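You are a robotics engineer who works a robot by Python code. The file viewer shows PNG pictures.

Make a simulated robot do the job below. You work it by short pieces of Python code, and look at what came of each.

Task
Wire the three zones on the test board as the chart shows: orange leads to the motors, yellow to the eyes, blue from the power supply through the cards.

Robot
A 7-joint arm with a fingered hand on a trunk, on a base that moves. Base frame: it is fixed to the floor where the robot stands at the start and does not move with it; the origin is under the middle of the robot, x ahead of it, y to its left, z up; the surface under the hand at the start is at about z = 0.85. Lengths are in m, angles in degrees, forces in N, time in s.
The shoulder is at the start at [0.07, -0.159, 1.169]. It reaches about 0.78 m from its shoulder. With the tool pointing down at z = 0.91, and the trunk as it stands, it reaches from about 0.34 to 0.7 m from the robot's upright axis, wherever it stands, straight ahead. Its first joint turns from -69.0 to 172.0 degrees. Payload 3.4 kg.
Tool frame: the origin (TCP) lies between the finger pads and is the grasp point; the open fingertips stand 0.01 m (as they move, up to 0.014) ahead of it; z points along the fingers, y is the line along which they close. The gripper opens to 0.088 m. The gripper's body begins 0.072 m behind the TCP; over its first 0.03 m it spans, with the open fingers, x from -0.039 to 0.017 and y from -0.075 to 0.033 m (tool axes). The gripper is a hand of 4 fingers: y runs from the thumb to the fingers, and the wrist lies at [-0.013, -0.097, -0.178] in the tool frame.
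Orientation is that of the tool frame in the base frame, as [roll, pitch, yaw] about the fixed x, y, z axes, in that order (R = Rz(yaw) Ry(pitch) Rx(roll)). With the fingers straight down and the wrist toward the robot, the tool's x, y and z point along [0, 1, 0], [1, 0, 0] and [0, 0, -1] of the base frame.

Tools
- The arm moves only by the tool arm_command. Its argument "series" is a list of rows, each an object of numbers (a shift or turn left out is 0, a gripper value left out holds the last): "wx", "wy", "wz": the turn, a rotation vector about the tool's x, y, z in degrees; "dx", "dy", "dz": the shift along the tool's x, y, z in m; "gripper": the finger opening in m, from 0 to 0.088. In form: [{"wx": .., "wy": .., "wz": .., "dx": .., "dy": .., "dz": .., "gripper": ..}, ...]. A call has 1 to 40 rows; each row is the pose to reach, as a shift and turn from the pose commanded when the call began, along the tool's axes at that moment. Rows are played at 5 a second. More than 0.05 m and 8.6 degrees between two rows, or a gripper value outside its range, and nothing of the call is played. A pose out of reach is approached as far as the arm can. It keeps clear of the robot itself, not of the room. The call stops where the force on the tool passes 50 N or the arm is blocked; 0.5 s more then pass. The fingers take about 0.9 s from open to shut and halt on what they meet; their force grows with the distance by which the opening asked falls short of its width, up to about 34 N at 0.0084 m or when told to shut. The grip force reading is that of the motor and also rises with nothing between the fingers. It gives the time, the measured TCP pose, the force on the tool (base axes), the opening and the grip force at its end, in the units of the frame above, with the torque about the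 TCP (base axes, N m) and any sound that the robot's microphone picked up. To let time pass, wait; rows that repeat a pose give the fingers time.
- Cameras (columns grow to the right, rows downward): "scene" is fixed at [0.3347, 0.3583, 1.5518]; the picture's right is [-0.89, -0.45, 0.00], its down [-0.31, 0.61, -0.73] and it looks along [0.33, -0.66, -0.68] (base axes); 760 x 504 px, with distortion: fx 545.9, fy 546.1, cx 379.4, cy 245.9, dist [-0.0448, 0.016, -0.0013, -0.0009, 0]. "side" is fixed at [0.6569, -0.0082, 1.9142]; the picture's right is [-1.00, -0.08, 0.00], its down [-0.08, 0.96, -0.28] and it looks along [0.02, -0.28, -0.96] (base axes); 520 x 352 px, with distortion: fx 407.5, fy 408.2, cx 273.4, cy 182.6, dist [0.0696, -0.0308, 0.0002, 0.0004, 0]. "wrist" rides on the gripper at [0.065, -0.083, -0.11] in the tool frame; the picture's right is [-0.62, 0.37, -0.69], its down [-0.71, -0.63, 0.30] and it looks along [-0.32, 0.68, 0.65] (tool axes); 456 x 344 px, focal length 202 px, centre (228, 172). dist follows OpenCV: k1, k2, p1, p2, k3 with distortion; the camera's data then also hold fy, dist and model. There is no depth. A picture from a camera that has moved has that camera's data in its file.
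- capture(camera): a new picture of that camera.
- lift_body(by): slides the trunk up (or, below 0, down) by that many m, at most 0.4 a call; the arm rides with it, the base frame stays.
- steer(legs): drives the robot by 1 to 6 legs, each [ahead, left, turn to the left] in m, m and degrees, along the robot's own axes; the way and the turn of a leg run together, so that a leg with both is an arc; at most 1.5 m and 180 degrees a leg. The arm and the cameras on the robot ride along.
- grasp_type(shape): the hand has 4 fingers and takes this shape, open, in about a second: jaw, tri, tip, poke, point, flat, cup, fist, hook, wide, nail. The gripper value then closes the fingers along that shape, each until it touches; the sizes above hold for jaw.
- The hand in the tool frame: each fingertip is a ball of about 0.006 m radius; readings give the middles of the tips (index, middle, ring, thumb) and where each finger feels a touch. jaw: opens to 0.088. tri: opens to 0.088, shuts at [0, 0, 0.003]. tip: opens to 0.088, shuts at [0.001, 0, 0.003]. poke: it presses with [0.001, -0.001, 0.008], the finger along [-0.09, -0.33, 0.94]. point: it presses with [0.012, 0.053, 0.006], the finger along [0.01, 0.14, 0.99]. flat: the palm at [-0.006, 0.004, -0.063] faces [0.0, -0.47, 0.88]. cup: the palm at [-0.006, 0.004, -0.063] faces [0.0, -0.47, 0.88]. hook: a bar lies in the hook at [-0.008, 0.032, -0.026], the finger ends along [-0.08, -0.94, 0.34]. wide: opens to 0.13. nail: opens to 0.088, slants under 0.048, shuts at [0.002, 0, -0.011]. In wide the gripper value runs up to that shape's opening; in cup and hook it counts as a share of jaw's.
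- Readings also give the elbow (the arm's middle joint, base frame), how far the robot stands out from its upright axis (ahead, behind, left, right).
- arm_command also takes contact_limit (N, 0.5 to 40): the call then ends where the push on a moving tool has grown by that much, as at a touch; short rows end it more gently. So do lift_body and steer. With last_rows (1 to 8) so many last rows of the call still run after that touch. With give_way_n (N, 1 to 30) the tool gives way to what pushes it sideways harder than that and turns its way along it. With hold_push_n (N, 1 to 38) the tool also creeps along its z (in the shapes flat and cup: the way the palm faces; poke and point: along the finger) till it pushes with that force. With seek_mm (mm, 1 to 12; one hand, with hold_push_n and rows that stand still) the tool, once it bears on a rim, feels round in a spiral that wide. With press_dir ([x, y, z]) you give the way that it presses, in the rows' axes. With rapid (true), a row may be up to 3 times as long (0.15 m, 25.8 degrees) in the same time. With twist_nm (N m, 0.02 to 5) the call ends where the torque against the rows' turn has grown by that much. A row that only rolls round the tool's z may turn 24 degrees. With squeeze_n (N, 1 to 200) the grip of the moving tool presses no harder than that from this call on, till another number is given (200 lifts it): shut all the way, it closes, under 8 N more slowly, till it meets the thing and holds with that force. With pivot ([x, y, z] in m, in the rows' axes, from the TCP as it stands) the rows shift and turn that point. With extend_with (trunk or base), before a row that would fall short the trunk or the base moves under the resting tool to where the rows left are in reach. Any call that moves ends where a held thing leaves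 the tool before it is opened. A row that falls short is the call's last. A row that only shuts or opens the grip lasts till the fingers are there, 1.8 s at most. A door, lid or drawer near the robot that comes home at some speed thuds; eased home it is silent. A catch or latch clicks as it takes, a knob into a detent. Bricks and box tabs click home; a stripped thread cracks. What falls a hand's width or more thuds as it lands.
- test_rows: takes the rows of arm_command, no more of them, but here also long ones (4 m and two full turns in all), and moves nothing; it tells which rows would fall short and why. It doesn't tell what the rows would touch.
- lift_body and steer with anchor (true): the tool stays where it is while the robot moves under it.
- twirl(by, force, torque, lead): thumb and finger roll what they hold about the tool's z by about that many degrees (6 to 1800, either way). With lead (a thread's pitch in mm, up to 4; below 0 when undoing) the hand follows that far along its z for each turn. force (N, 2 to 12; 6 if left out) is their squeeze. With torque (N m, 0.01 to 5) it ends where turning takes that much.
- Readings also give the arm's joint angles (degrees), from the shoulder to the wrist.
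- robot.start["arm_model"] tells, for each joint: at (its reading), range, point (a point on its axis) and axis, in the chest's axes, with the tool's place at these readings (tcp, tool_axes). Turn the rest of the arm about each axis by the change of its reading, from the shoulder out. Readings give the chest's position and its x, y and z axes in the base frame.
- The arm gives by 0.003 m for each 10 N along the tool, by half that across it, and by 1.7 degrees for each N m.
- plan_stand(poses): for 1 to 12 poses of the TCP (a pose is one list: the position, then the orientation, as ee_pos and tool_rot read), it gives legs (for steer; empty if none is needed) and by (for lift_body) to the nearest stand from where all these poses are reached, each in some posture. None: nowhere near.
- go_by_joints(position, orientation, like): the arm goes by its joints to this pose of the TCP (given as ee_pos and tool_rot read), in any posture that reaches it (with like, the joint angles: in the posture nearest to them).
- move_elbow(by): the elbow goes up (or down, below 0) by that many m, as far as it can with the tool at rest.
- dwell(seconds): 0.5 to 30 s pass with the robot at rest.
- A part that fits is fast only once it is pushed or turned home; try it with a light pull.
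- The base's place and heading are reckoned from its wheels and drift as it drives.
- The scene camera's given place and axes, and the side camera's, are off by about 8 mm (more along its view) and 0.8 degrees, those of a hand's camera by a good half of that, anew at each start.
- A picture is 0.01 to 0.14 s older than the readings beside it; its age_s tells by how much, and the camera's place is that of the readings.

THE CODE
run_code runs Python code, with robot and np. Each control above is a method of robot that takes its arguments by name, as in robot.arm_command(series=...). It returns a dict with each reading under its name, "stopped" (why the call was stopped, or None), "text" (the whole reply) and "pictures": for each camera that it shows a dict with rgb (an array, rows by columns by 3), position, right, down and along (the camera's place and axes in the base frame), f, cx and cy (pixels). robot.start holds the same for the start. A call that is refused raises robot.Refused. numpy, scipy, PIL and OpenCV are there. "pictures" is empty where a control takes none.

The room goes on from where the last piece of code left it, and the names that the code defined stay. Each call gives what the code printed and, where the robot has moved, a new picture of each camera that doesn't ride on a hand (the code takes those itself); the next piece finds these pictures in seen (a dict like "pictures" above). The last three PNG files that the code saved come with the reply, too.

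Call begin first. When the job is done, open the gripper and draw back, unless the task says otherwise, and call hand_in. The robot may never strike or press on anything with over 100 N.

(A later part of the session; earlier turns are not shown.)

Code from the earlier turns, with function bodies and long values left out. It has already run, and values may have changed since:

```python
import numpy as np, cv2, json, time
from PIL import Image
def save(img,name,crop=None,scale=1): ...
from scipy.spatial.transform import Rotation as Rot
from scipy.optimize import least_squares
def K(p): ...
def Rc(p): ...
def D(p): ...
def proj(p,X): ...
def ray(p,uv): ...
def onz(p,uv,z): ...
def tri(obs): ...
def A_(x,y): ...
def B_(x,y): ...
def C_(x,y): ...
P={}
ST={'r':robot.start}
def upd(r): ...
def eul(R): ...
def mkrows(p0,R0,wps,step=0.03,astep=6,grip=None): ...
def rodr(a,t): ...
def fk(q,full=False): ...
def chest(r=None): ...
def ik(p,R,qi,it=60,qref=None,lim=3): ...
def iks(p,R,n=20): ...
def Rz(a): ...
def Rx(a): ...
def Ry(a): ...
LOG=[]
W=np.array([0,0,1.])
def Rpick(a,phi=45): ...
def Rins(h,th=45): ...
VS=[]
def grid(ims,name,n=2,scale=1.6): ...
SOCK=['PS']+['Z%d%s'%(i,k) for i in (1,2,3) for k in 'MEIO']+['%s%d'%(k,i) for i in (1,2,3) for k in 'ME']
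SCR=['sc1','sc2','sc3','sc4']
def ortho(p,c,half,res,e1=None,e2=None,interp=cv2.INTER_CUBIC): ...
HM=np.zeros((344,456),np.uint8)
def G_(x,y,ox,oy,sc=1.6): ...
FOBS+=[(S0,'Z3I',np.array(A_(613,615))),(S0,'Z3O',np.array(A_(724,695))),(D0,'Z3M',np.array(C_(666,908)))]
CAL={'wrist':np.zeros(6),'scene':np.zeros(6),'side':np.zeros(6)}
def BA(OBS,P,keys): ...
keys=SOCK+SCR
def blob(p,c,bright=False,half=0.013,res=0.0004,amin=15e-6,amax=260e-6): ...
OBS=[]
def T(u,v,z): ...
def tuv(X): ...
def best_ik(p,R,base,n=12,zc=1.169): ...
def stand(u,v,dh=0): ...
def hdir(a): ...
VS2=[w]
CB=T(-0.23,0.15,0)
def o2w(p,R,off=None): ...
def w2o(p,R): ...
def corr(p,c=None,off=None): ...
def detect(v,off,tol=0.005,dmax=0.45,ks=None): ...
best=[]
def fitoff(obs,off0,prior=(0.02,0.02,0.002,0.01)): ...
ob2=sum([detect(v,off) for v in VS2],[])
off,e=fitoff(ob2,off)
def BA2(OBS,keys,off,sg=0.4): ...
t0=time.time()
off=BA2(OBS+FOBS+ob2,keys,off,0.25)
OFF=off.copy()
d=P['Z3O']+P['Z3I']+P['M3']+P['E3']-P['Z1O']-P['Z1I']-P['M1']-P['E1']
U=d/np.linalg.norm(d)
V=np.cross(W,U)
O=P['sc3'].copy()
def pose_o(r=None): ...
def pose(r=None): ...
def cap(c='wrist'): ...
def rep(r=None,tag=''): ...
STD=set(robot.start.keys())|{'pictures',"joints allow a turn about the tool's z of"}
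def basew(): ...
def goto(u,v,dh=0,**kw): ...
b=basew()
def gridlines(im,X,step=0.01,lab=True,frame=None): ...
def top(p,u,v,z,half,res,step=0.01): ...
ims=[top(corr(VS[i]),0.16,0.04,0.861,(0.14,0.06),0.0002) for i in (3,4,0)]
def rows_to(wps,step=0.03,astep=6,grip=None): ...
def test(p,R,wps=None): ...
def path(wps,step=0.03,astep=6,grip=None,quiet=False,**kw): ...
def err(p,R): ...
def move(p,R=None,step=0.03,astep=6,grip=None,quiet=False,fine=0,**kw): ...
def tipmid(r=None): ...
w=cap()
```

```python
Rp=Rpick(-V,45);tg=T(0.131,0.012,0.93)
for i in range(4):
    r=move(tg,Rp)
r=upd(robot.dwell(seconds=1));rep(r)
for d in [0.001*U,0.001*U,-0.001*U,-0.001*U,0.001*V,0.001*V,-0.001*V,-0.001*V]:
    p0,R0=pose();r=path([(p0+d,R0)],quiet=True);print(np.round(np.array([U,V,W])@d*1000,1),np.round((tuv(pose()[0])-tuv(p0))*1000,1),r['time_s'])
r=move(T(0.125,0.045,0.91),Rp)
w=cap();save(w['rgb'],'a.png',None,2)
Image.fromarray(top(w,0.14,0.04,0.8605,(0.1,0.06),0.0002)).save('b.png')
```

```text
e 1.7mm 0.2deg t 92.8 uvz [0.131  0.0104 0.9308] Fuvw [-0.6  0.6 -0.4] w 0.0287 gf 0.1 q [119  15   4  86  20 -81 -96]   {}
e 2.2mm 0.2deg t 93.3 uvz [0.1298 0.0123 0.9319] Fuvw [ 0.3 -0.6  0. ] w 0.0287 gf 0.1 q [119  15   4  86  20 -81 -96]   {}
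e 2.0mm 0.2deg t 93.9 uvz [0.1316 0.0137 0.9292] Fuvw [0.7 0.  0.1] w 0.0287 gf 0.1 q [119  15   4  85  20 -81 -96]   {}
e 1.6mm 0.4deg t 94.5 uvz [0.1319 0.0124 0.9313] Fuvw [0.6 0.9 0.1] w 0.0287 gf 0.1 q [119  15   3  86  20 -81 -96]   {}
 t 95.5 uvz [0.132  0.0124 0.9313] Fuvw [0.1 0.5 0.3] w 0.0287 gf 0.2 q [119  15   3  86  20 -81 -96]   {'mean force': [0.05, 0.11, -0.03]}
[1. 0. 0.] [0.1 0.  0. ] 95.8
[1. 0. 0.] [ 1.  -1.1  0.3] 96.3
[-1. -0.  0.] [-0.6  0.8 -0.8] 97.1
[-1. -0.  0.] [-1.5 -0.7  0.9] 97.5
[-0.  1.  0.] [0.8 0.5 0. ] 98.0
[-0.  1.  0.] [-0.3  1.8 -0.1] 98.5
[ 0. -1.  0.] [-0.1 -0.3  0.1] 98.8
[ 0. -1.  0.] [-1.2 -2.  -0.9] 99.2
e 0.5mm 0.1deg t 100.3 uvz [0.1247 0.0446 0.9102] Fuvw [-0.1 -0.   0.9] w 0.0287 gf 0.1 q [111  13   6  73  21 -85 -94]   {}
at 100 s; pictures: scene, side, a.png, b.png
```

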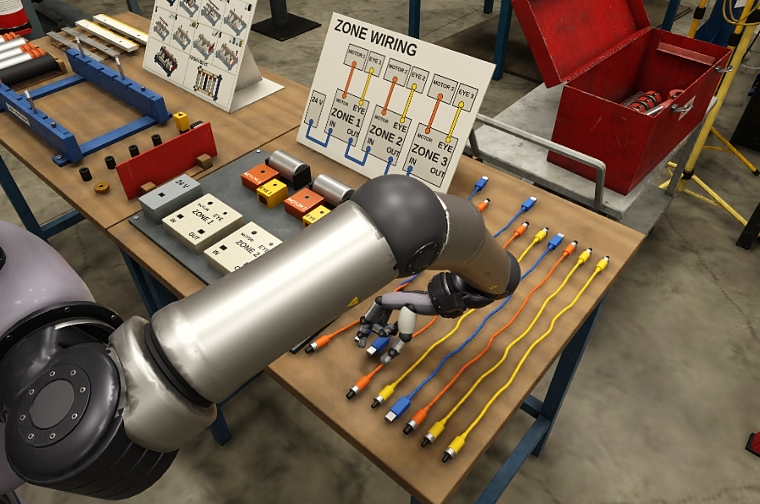

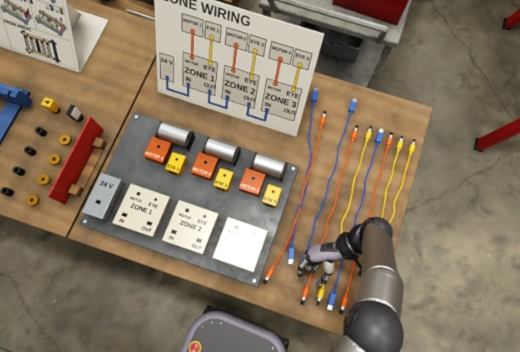

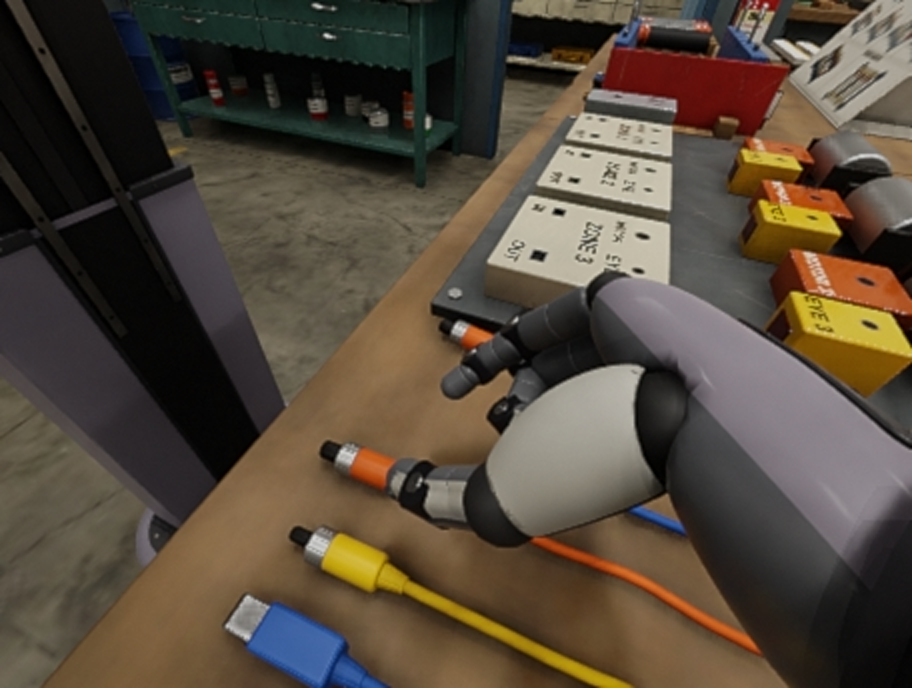

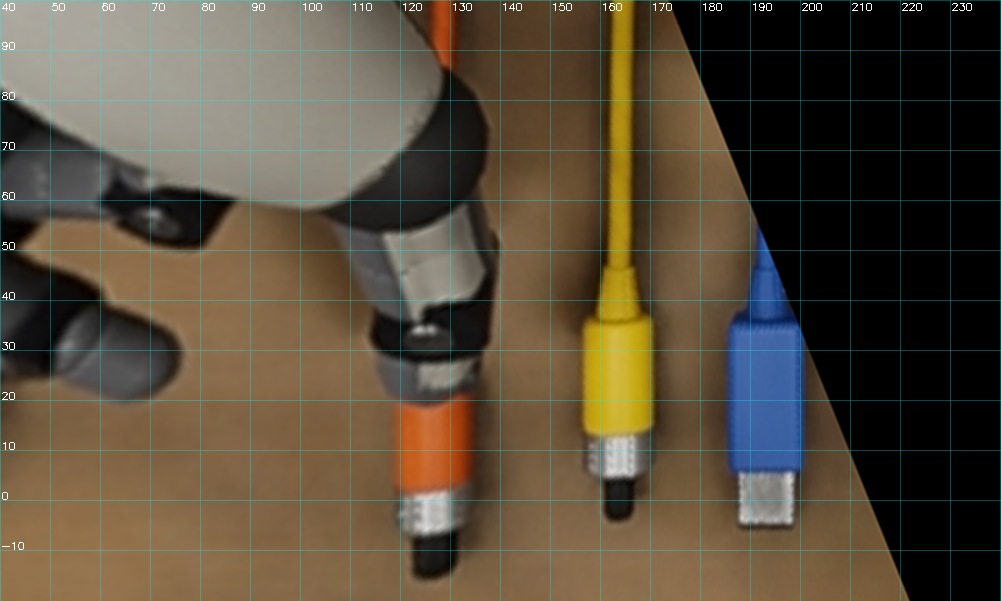

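```python
CMD=list(pose_o())
def upd(r,pred=None):
    global CMD
    if 'ee_pos' in r:
        ST['r']=r;pm,Rm=pose_o(r)
        if pred is not None and not r['stopped'] and np.linalg.norm(pred[0]-pm)<0.004 and Rot.from_matrix(pred[1].T@Rm).magnitude()<0.03:
            a=pred[2] if len(pred)>2 else 0.25
            CMD=[pred[0]+a*(pm-pred[0]),pred[1]@Rot.from_rotvec(a*Rot.from_matrix(pred[1].T@Rm).as_rotvec()).as_matrix()]
        else: CMD=[pm,Rm]
    return r
def cmdw(): return o2w(*CMD)
def send(rows,**kw):
    l=rows[-1];p0,R0=CMD
    pr=(p0+R0@np.array([l.get('dx',0),l.get('dy',0),l.get('dz',0)]),R0@Rot.from_rotvec([l.get('wx',0),l.get('wy',0),l.get('wz',0)],degrees=True).as_matrix(),0.25 if np.linalg.norm([l.get('dx',0),l.get('dy',0),l.get('dz',0)])>0.004 else 0)
    return upd(robot.arm_command(series=rows,**kw),None if 'hold_push_n' in kw else pr)
def rows_to(wps,step=0.03,astep=6,grip=None):
    return mkrows(CMD[0],CMD[1],[w2o(p,R) for p,R in wps],step,astep,grip)
def path(wps,step=0.03,astep=6,grip=None,quiet=False,**kw):
    rows=rows_to(wps,step,astep,grip)
    if len(rows)>40:
        if len(wps)>1:
            for w_ in wps:
                r=path([w_],step,astep,grip,True,**kw)
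                if r['stopped']: break
            if not quiet: rep(r)
            return r
        r=send(rows[:40],**kw)
        if not r['stopped'] and not any(k.startswith('out of') for k in r): return path(wps,step,astep,grip,quiet,**kw)
    else: r=send(rows,**kw)
    if not quiet: rep(r)
    return r
def dwell(t=0.5): return upd(robot.dwell(seconds=t),(CMD[0],CMD[1],0))
def grip(g,n=1,**kw): return send([dict(gripper=g)]*n,**kw)
TM=np.array([0,0,0.003])
g=T(0.1265,0.0115,0.8605)
r=move(g+0.03*W-Rp@TM,Rp,grip=0.025);print(r['fingertips'])
r=move(g-0.006*W-Rp@TM,Rp,step=0.003,contact_limit=3);print(r['fingertips'])
p,R=pose();print('tips',[tuv(p+R@np.array(t)) for t in r['fingertips']])
w=cap();save(w['rgb'],'a.png',(100,120,330,320),5)
c=cap('scene');save(c['rgb'],'b.png',(300,290,450,420),6)
```

```text
e 0.9mm 0.1deg t 101.3 uvz [0.1271 0.0141 0.8932] Fuvw [ 0.3  1.  -0.2] w 0.0235 gf 0.0 q [112  15   5  81  20 -79 -97]   {}
[[0.0009, 0.0189, 0.0035], [-0.0071, -0.0021, -0.0395], [-0.0209, -0.0062, -0.0462], [-0.0002, -0.0191, 0.0022]]
e 3.5mm 0.2deg t 104.6 uvz [0.1266 0.0136 0.8602] Fuvw [-0.2 -0.5  0.8] w 0.0243 gf 0.0 q [106  14   5  77  21 -78 -98] STOP: stopped in row 13: the force on the tool changed by as much as was asked; the commanded pose now lies on the row's line, as far along as the tool got {'touch': [[-0.0047, 0.0194, 0.0102], None, None, None], 'stopped in row 13': "the force on the tool changed by as much as was asked; the commanded pose now lies on the row's line, as far along as the tool got"}
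[[0.0005, 0.0177, 0.0045], [-0.0071, -0.0021, -0.0395], [-0.0209, -0.0062, -0.0462], [-0.0002, -0.0191, 0.0022]]
tips [array([0.1089, 0.01  , 0.8574]), array([0.1286, 0.0466, 0.8829]), array([0.1327, 0.0611, 0.8779]), array([0.1457, 0.0122, 0.8584])]
at 105 s; pictures: scene, side, a.png, b.png
```

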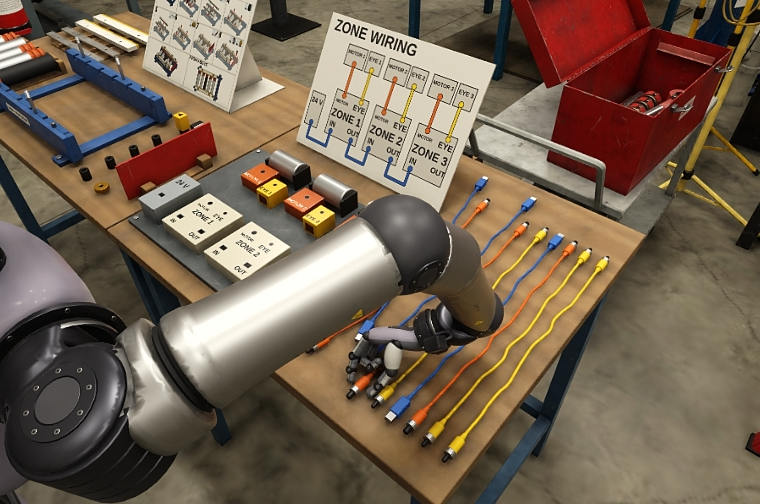

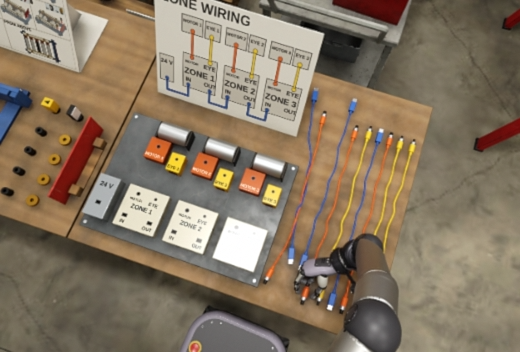

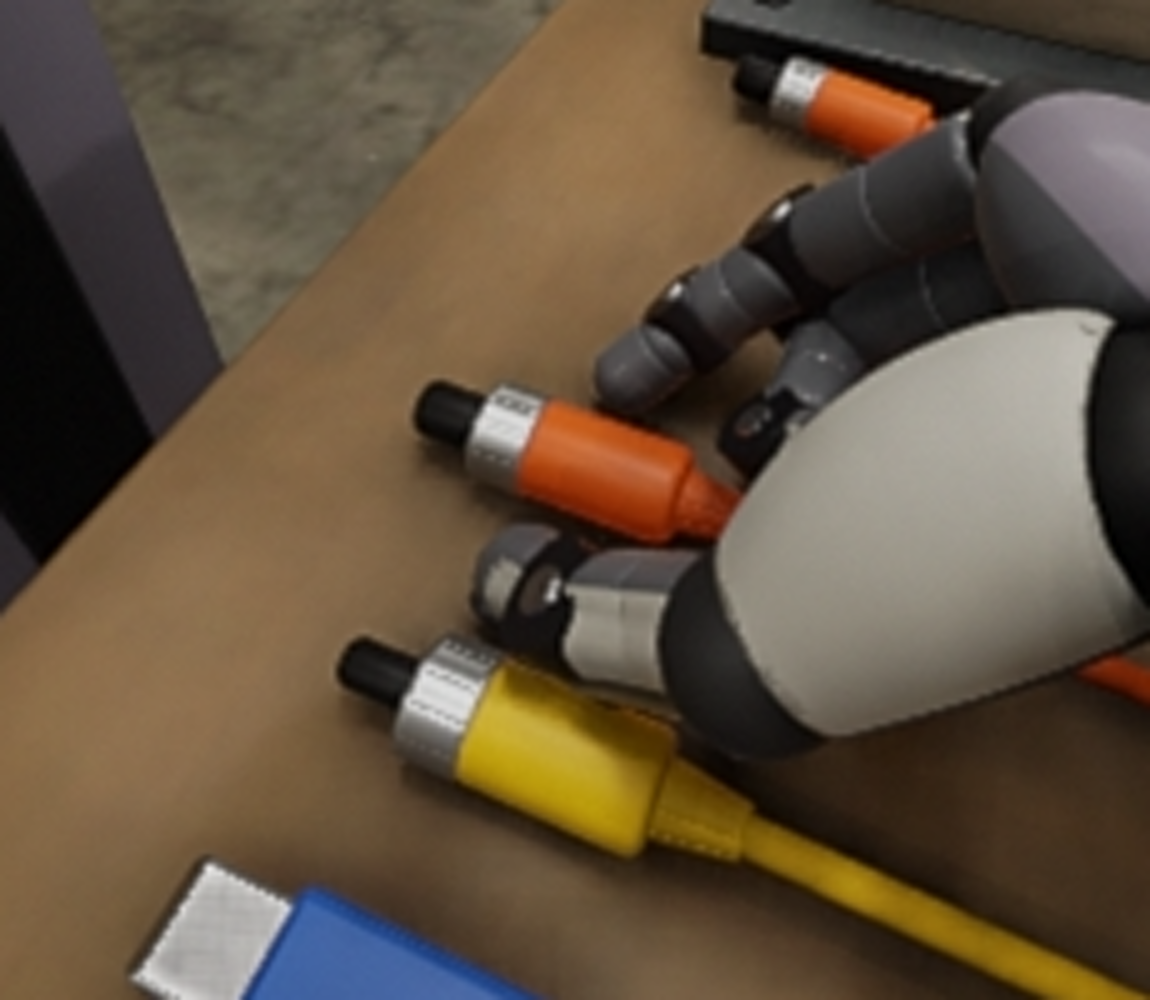

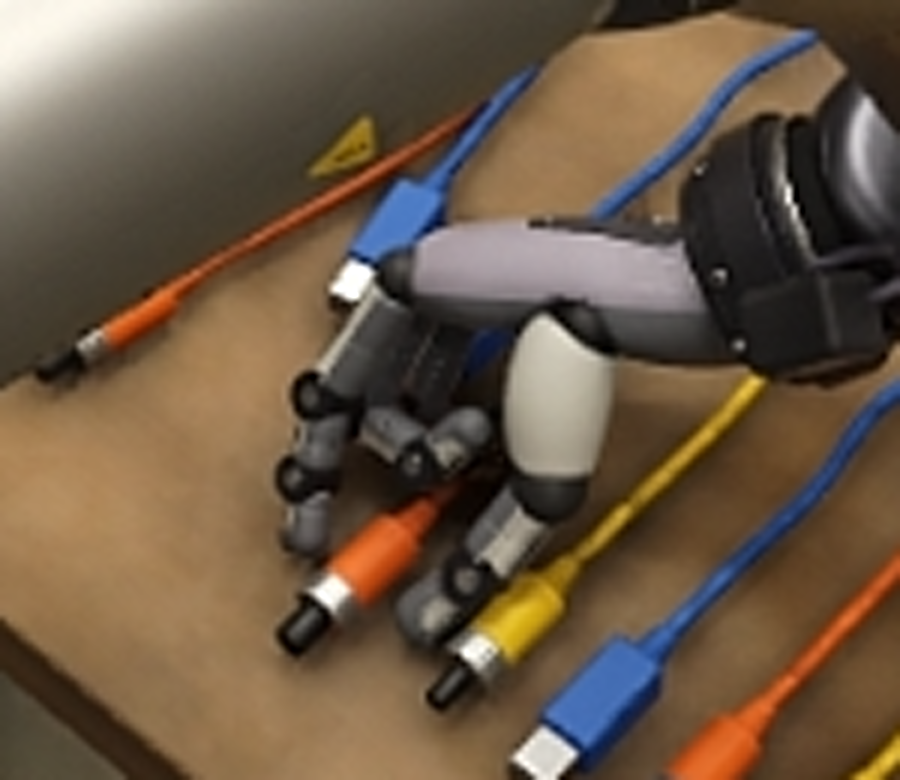

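```python
# plug model: s measured from the tip end backwards
def plug_parts(kind):
    if kind=='B': return [('tip',0,0.0105,(0.00585,0.004)),('body',0.0105,0.0405,(0.007,0.0055)),('sr',0.0405,0.0505,(0.004,0.0026))]
    rt=0.004 if kind=='O' else 0.003
    return [('tip',0,0.010,rt),('collar',0.010,0.018,0.007),('body',0.018,0.040,0.0068),('sr',0.040,0.050,(0.004,0.0026))]
def plug_polys(cam,tip,a,kind,y=None):
    a=a/np.linalg.norm(a)
    if y is None: y=np.cross(a,W) if abs(a[2])<0.9 else np.cross(a,U)
    y=y-a*(y@a);y/=np.linalg.norm(y);n=np.cross(a,y);out=[]
    t=np.linspace(0,2*np.pi,24,endpoint=False);circ=np.cos(t)[:,None]*y+np.sin(t)[:,None]*n
    for nm,s0,s1,r in plug_parts(kind):
        if nm=='sr': A=tip-a*s0+circ*r[0];B=tip-a*s1+circ*r[1]
        elif kind=='B':
            c=np.array([y*r[0]*i+n*r[1]*j for i,j in((1,1),(1,-1),(-1,-1),(-1,1))]);A=tip-a*s0+c;B=tip-a*s1+c
        else: A=tip-a*s0+circ*r;B=tip-a*s1+circ*r
        out.append((nm,proj(cam,A),proj(cam,B)))
    return out
def overlay(cam,tip,a,kind,y=None,half=45,sc=6,extra=(),gain=1.0):
    c=np.round(proj(cam,tip-a*0.02)).astype(int);x0,y0=c-half
    im=np.pad(cam['rgb'],((200,200),(200,200),(0,0)))[y0+200:y0+200+2*half,x0+200:x0+200+2*half]
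    if gain!=1: im=(255*(im/255.)**(1/gain)).astype(np.uint8)
    im=cv2.resize(im,None,fx=sc,fy=sc,interpolation=cv2.INTER_CUBIC)
    f=lambda q:np.round(((q-[x0,y0])+.5)*sc-.5).astype(np.int32)
    for nm,A,B in plug_polys(cam,tip,a,kind,y):
        cv2.polylines(im,[cv2.convexHull(f(np.vstack([A,B])))],True,(0,255,0),1,cv2.LINE_AA)
    for X in extra: cv2.drawMarker(im,tuple(int(t) for t in f(proj(cam,X))),(0,255,255),cv2.MARKER_CROSS,12,1)
    return im
def colmask(rgb,kind):
    f=rgb.astype(float)+4;r_,g_,b_=f[...,0],f[...,1],f[...,2];sm=r_+g_+b_
    if kind=='O': x=((r_-g_)/(r_+g_)-0.30)/0.12
    elif kind=='Y': x=np.minimum(((g_-b_)/(g_+b_)-0.42)/0.2,(0.22-(r_-g_)/(r_+g_))/0.06)
    else: x=((b_-r_)/(b_+r_)-0.16)/0.25
    return np.clip(x+0.5,0,1)
wA=corr(LOG[-3]);wB=corr(LOG[-2]);print(wA['cam'],wB['cam'])
ims=[]
for z in (0.8575,0.8605):
    ims.append(np.hstack([top(v,0.145,0.02,z,(0.035,0.04),0.0001,0.005) for v in (wA,wB)]))
Image.fromarray(np.vstack(ims)).save('a.png')
p,R=pose();tp=[p+R@np.array(t) for t in ST['r']['fingertips']]
Image.fromarray(overlay(wB,T(0.1255,-0.0155,0.858),-V,'O',half=60,extra=tp)).save('b.png')
```

```text
wrist wrist
at 105 s; pictures: a.png, b.png
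```

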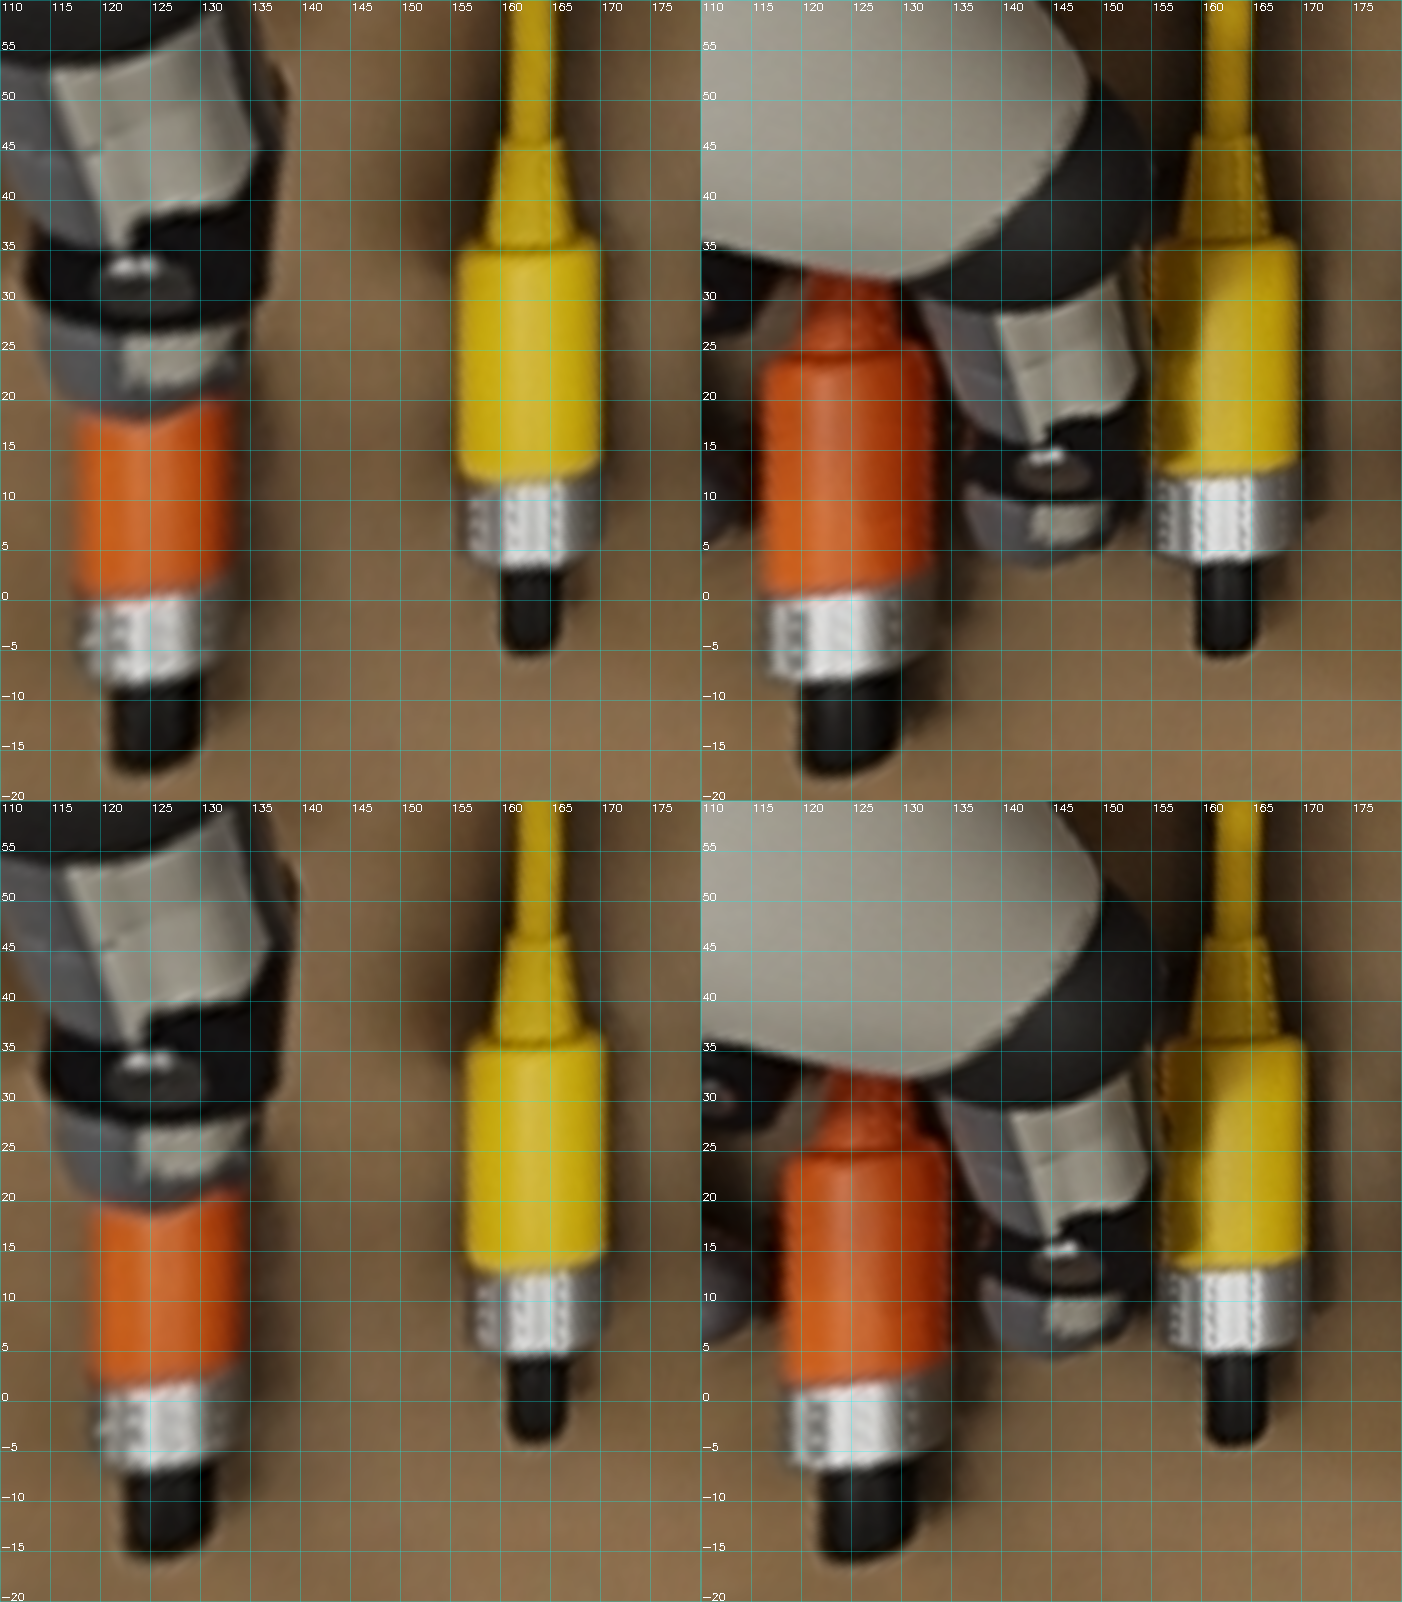

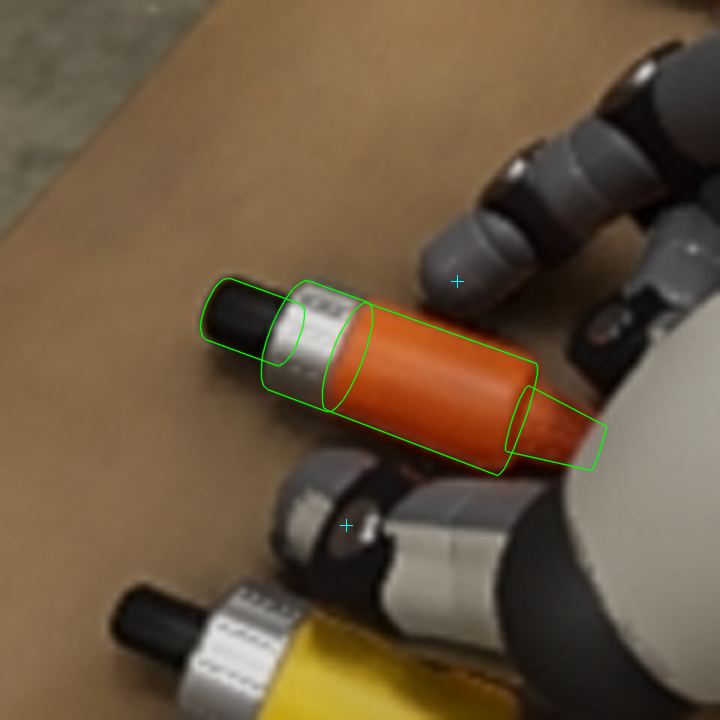

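```python
p,R=cmdw();r=path([(p+0.0008*W-0.0015*U,R)])
r=grip(0.0,1,squeeze_n=7);rep(r);print(r['fingertips'])
w1=cap()
r=grip(0.0,3,squeeze_n=200);rep(r);print(r['fingertips'])
w2=cap()
p,R=cmdw();r=path([(p+0.05*W,R)],step=0.008);print(r['fingertips'])
w3=cap()
def crop(w,box=(140,160,290,290)): return w['rgb'][box[1]:box[3],box[0]:box[2]]
grid([crop(v) for v in (w1,w2,w3)],'a.png',3,3.5)
c=cap('scene');save(c['rgb'],'b.png',(300,250,470,420),5)
```

```text
t 105.4 uvz [0.1247 0.0139 0.8604] Fuvw [-0.7  0.2  0.6] w 0.0268 gf 0.1 q [106  14   5  77  21 -78 -98]   {}
 t 107.1 uvz [0.1247 0.0139 0.8607] Fuvw [-0.3 -0.4  1.4] w 0.0073 gf 7.0 q [106  14   5  77  21 -78 -98]   {'mean force': [-0.06, 0.07, 0.35], 'touch': [[0.0007, 0.0048, 0.0033], None, None, [0.0005, -0.0096, 0.0029]]}
[[0.0007, 0.0089, 0.0045], [-0.0077, -0.0028, -0.0457], [-0.0212, -0.0064, -0.0506], [-0.0003, -0.0128, 0.003]]
 t 108.0 uvz [0.126  0.0137 0.8617] Fuvw [ 0.2 -0.5  3.4] w 0.0051 gf 34.0 q [106  14   5  77  21 -78 -98]   {'mean force': [-0.51, 0.39, 2.41], 'touch': [[0.0011, 0.0054, 0.0039], None, None, [-0.0011, -0.008, 0.0022]]}
[[0.0005, 0.0082, 0.0036], [-0.0073, -0.0021, -0.0491], [-0.021, -0.004, -0.0552], [0.0001, -0.0101, 0.002]]
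 t 109.8 uvz [0.1258 0.013  0.8954] Fuvw [-0.9  0.   0.1] w 0.0 gf 0.1 q [112  15   5  82  20 -79 -97] STOP: stopped in row 7: the held thing left the tool; the commanded pose is now the measured one {'stopped in row 7': 'the held thing left the tool; the commanded pose is now the measured one'}
[[0.0028, -0.0078, -0.0015], [-0.0068, -0.003, -0.0403], [-0.0208, -0.0058, -0.0464], [-0.0047, 0.003, -0.0012]]
at 110 s; pictures: scene, side, a.png, b.png
```

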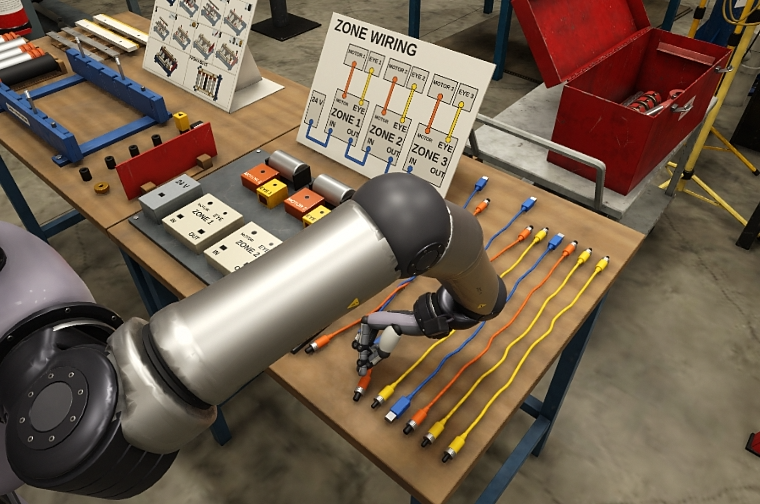

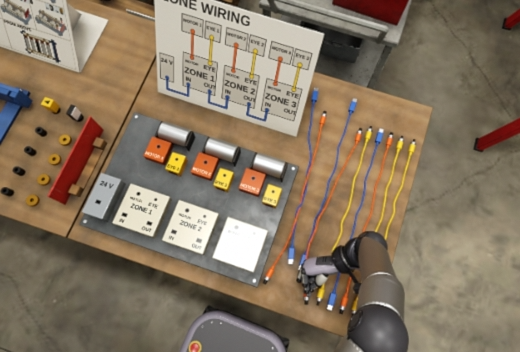

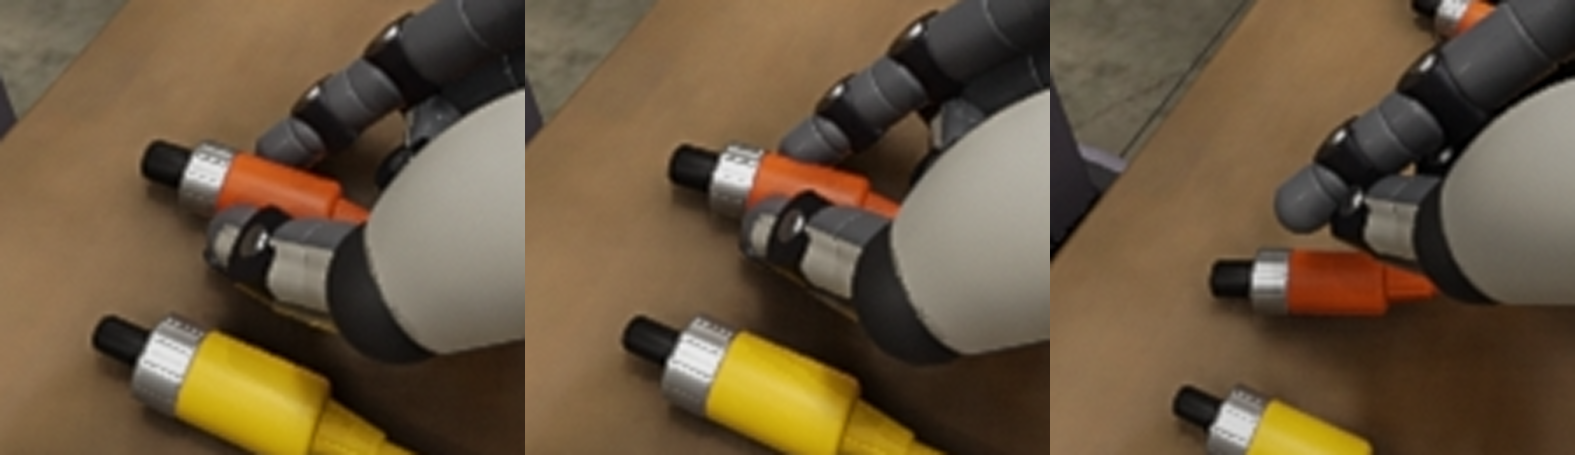

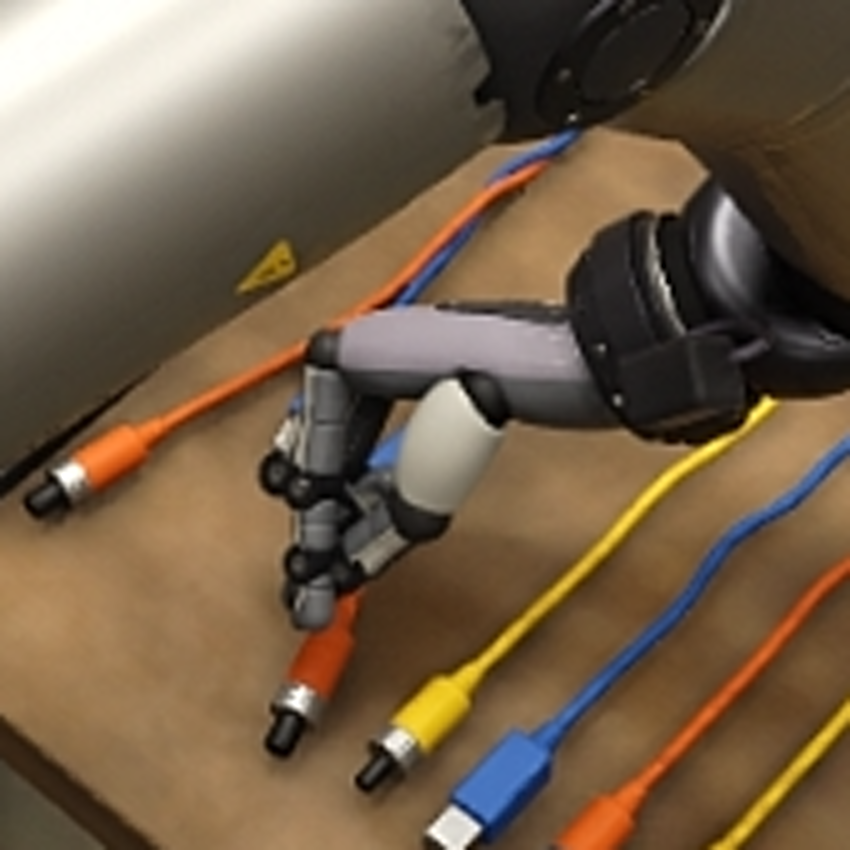

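```python
from scipy.optimize import minimize
def likel(rgb,kind):
    f=rgb.astype(float)+4;mx=f.max(2);mn=f.min(2);sat=(mx-mn)/mx
    body=colmask(rgb,kind)-0.5
    grey=np.clip((0.26-sat)/0.15,-0.5,0.5)
    dark=np.clip((52-mx)/30,-0.5,0.5)
    return body,grey,dark
def fit_plug(cam,kind,mk,x0,scl,half=48,occ=None,wt=(1,0.5,1),ss=4):
    tip,a,y=mk(np.array(x0,float));c=np.round(proj(cam,tip-a*0.022)).astype(int);X0,Y0=c-half
    im=np.pad(cam['rgb'],((300,300),(300,300),(0,0)),mode='edge')[Y0+300:Y0+300+2*half,X0+300:X0+300+2*half]
    im=cv2.resize(im,None,fx=ss,fy=ss,interpolation=cv2.INTER_LINEAR)
    body,grey,dark=likel(im,kind)
    L=np.stack([np.zeros_like(body),body*wt[0],np.minimum(grey,-dark)*wt[1],dark*wt[2]])
    if kind=='B': L[3]=np.minimum(grey,-dark+0.3)*wt[2]
    if occ is not None:
        oc=cv2.resize(np.pad(occ,300,constant_values=1)[Y0+300:Y0+300+2*half,X0+300:X0+300+2*half],None,fx=ss,fy=ss,interpolation=cv2.INTER_NEAREST)>0
        L[:,oc&(body<0)]=0
    L=L.astype(np.float32);ids={'tip':3,'collar':2,'body':1,'sr':1}
    mid=np.array([(s0+s1)/2 for _,s0,s1,_ in plug_parts(kind)])
    def cost(x):
        tip,a,y=mk(np.array(x0)+x*scl);lab=np.zeros(body.shape,np.uint8);ps=plug_polys(cam,tip,a,kind,y)
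        sc_=(tip-cam['position'])@a
        for i in np.argsort(-np.abs(mid-sc_)):
            nm,A,B=ps[i];q=(((np.vstack([A,B])-[X0,Y0])+.5)*ss-.5)
            q=q+(q.mean(0)-q)/np.linalg.norm(q.mean(0)-q,axis=1,keepdims=True)*0.4
            cv2.fillConvexPoly(lab,cv2.convexHull(np.round(q*16).astype(np.int32)),ids[nm],cv2.LINE_8,4)
        return -sum(float(L[k][lab==k].sum()) for k in (1,2,3))/ss**2
    x=np.zeros(len(x0))
    for sz in (1,0.4):
        o=minimize(cost,x,method='Nelder-Mead',options=dict(initial_simplex=np.vstack([x,x+sz*np.eye(len(x))]),xatol=0.02,fatol=0.05,maxfev=300));x=o.x
    return np.array(x0)+x*scl,-o.fun
def adir(ang): return np.cos(np.radians(ang))*U+np.sin(np.radians(ang))*V   # tip direction, angle in table frame
def fit_lying(cam,kind,u,v,ang,z=0.8585):
    # (u,v): middle of the body (25 mm behind the tip end)
    mk=lambda x:(T(x[0],x[1],z)+adir(x[2])*0.025,adir(x[2]),None)
    x,sc=fit_plug(cam,kind,mk,[u,v,ang],np.array([0.004,0.004,8]),occ=HM if cam['cam']=='wrist' else None)
    tip,a,_=mk(x);print('lying',kind,x,round(sc));return x,overlay(cam,tip,a,kind)
r=move(T(0.135,0.04,0.905),Rp,grip=0.03)
w=cap();x,im=fit_lying(w,'O',0.135,0.01,-70)
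Image.fromarray(np.hstack([im,cv2.resize(w['rgb'],(716,540))])).save('a.png')
```

```text
e 2.0mm 0.2deg t 111.1 uvz [0.1368 0.0393 0.905 ] Fuvw [-0.   0.2 -0.4] w 0.0296 gf 0.0 q [110  15   6  73  20 -85 -95]   {}
lying O [  0.1279   0.0135 -69.0237] 178
at 111 s; pictures: scene, side, a.png
```

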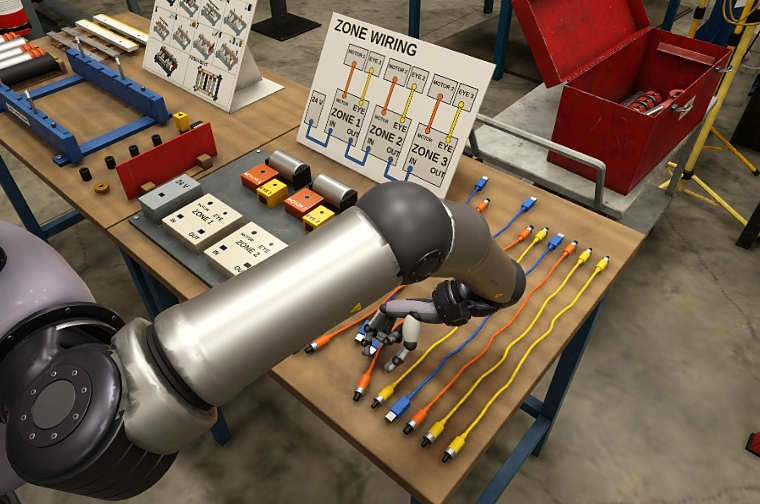

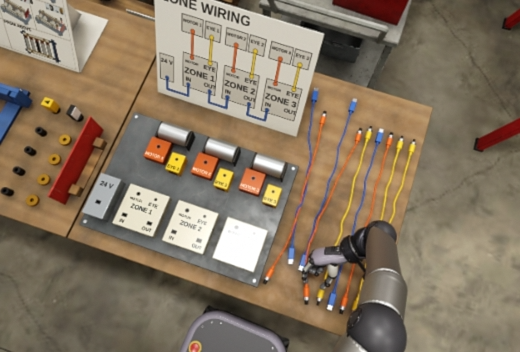

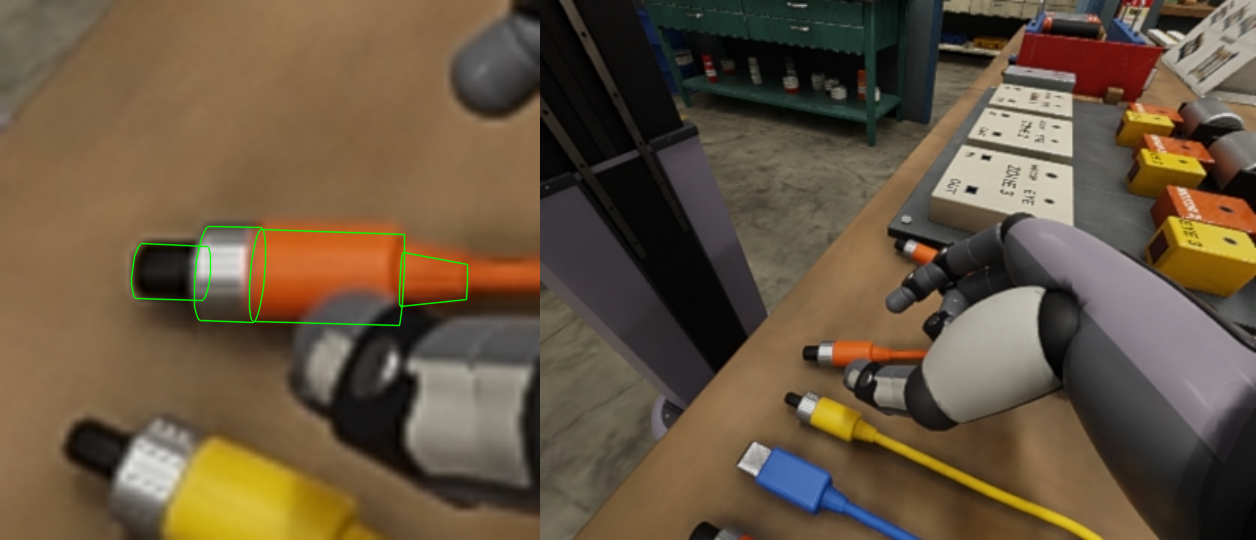

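```python
c=np.round(proj(w,T(0.1279,0.0135,0.8585))).astype(int);print(c)
print(w['rgb'][c[1]-14:c[1]+14,c[0]-6].tolist())
c=np.round(proj(w,T(0.163,0.02,0.8585))).astype(int);print(c)
print(w['rgb'][c[1]-16:c[1]+16,c[0]-3].tolist())
ims=[]
for k in 'OYB': ims.append(np.repeat((colmask(w['rgb'],k)*255).astype(np.uint8)[...,None],3,2))
grid(ims+[w['rgb']],'a.png',2,1.3)
```

```text
[195 226]
[[123, 95, 64], [122, 95, 63], [124, 96, 64], [126, 94, 62], [141, 94, 59], [163, 91, 47], [190, 94, 37], [200, 93, 28], [203, 95, 28], [209, 104, 39], [209, 106, 44], [206, 105, 45], [206, 105, 46], [204, 100, 41], [196, 90, 29], [191, 81, 20], [183, 73, 14], [170, 62, 10], [153, 52, 9], [129, 41, 8], [104, 39, 15], [67, 27, 11], [49, 27, 16], [49, 34, 23], [54, 39, 26], [64, 47, 32], [76, 58, 40], [89, 68, 48]]
[181 265]
[[104, 81, 56], [101, 79, 57], [92, 73, 55], [89, 72, 50], [110, 90, 52], [150, 126, 59], [188, 160, 62], [198, 169, 47], [202, 173, 39], [206, 177, 40], [210, 181, 47], [209, 181, 49], [208, 180, 48], [208, 181, 47], [211, 184, 47], [210, 183, 41], [205, 177, 31], [202, 174, 23], [201, 171, 18], [196, 165, 14], [189, 156, 12], [177, 144, 14], [157, 124, 16], [129, 100, 21], [82, 58, 9], [60, 41, 13], [66, 48, 29], [73, 55, 36], [83, 64, 43], [94, 73, 50], [101, 79, 54], [108, 86, 59]]
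at 111 s; pictures: a.png
```

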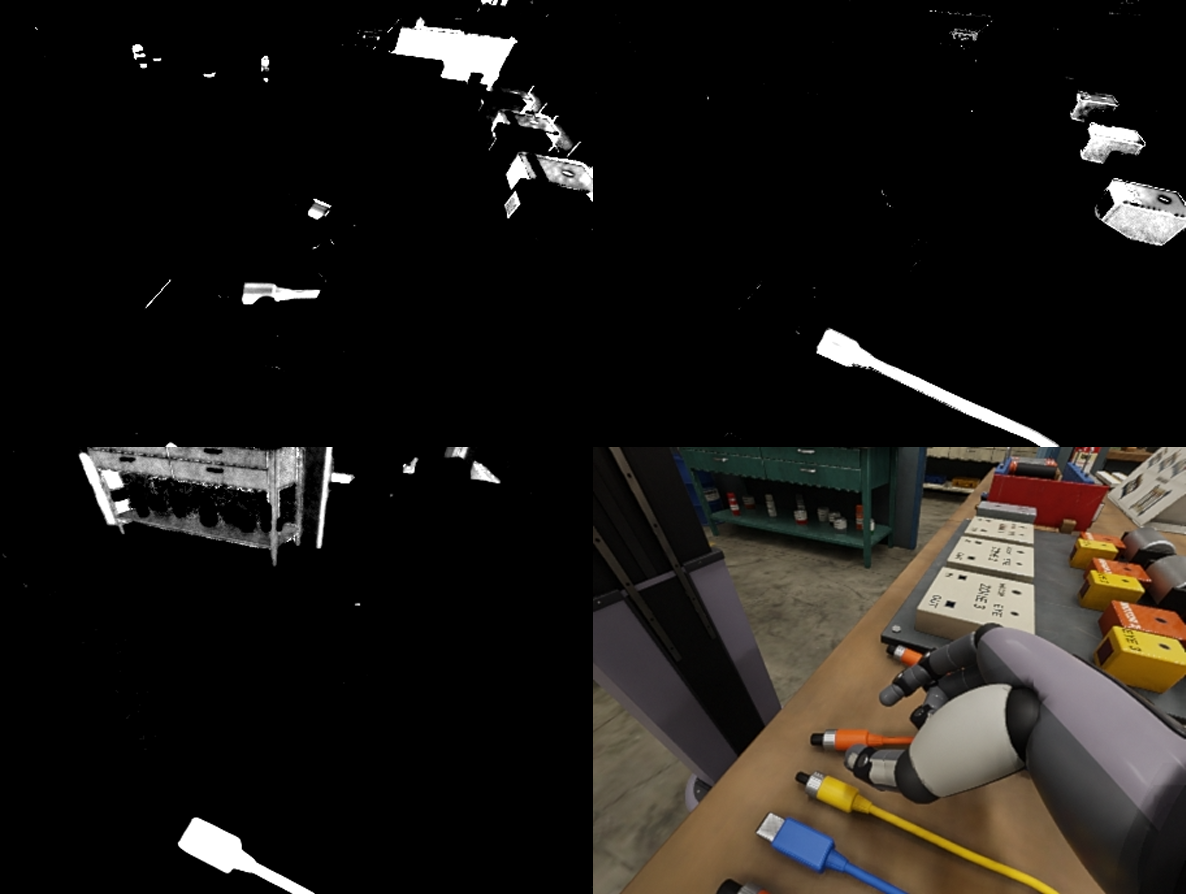

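```python
def chroma(rgb,kind):
    f=rgb.astype(float);r_,g_,b_=f[...,0],f[...,1],f[...,2]
    if kind=='O': return r_-1.3*g_
    if kind=='Y': return np.minimum(g_-1.45*b_,(1.5*g_-r_)*3)
    return b_-r_+0.15*r_
def colmask(rgb,kind,thr=None):
    c=chroma(rgb,kind)
    if thr is None:
        pos=c[c>15];thr=0.47*np.median(pos[pos>=np.percentile(pos,40)]) if len(pos)>30 else 30
        thr=max(thr,12)
    return np.clip((c-thr)/(thr*0.9)+0.5,0,1)
x,im=fit_lying(w,'O',0.128,0.0135,-68)
def pick_pose(x,z=0.8585,phi=45,back=0.002):
    a=adir(x[2]);R=Rpick(a,phi);g=T(x[0],x[1],z)-a*back;return g-R@TM,R
def tipsz():
    p,R=pose();return [tuv(p+R@np.array(t)) for t in np.array(ST['r']['fingertips'])[[0,3]]]
pp,Rp=pick_pose(x)
r=move(pp+0.025*W,Rp,grip=0.025)
r=move(pp-0.006*W,Rp,step=0.003,contact_limit=2.5);print(tipsz())
w0=cap()
r=grip(0.0,1,squeeze_n=7);rep(r);print(tipsz());w1=cap()
p,R=cmdw();r=path([(p+0.02*W,R)],step=0.005);print(r['fingertips']);w2=cap()
dwell(3);rep();w3=cap()
grid([crop(v) for v in (w0,w1,w2,w3)],'a.png',4,2.6);Image.fromarray(im).save('b.png')
```

```text
lying O [  0.1272   0.0129 -66.8467] 240
e 2.7mm 0.3deg t 112.4 uvz [0.1232 0.0178 0.8856] Fuvw [0.9 0.2 0. ] w 0.0233 gf 0.2 q [ 107    6    8   73    9  -87 -103]   {}
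e 5.1mm 0.3deg t 115.2 uvz [0.1252 0.0162 0.8597] Fuvw [ 0.6 -0.3  0.5] w 0.0241 gf 0.1 q [ 103    6    9   69    8  -86 -104] STOP: stopped in row 11: the force on the tool changed by as much as was asked; the commanded pose now lies on the row's line, as far along as the tool got {'touch': [None, None, None, [-0.0042, -0.0208, 0.0102]], 'stopped in row 11': "the force on the tool changed by as much as was asked; the commanded pose now lies on the row's line, as far along as the tool got"}
[array([0.1092, 0.0068, 0.8576]), array([0.1442, 0.0217, 0.8571])]
 t 116.7 uvz [0.1252 0.0163 0.8597] Fuvw [-0.8  0.1  0.3] w 0.0106 gf 6.5 q [ 103    6    9   69    8  -87 -104]   {'mean force': [0.12, 0.02, 0.17], 'touch': [[-0.0005, 0.0069, 0.0039], None, None, [0.0002, -0.0083, 0.0022]]}
[array([0.1165, 0.0104, 0.8571]), array([0.1367, 0.0198, 0.8583])]
 t 118.2 uvz [0.1255 0.0171 0.8801] Fuvw [-0.5 -0.3 -0.1] w 0.0105 gf 7.2 q [ 106    6    9   72    8  -87 -103]   {'touch': [[0.0008, 0.0068, 0.0042], None, None, [-0.0012, -0.0079, 0.0027]]}
[[-0.0004, 0.0103, 0.0033], [-0.0068, -0.0024, -0.0494], [-0.0203, -0.0035, -0.0552], [-0.0001, -0.012, 0.0018]]
 t 121.2 uvz [0.1255 0.0171 0.8801] Fuvw [-0.4  0.5  0.1] w 0.0094 gf 7.2 q [ 106    6    9   72    8  -87 -103]   {'mean force': [-0.05, -0.01, -0.17], 'touch': [[-0.0001, 0.0068, 0.004], None, None, [0.0002, -0.0082, 0.003]]}
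at 121 s; pictures: scene, side, a.png, b.png
```

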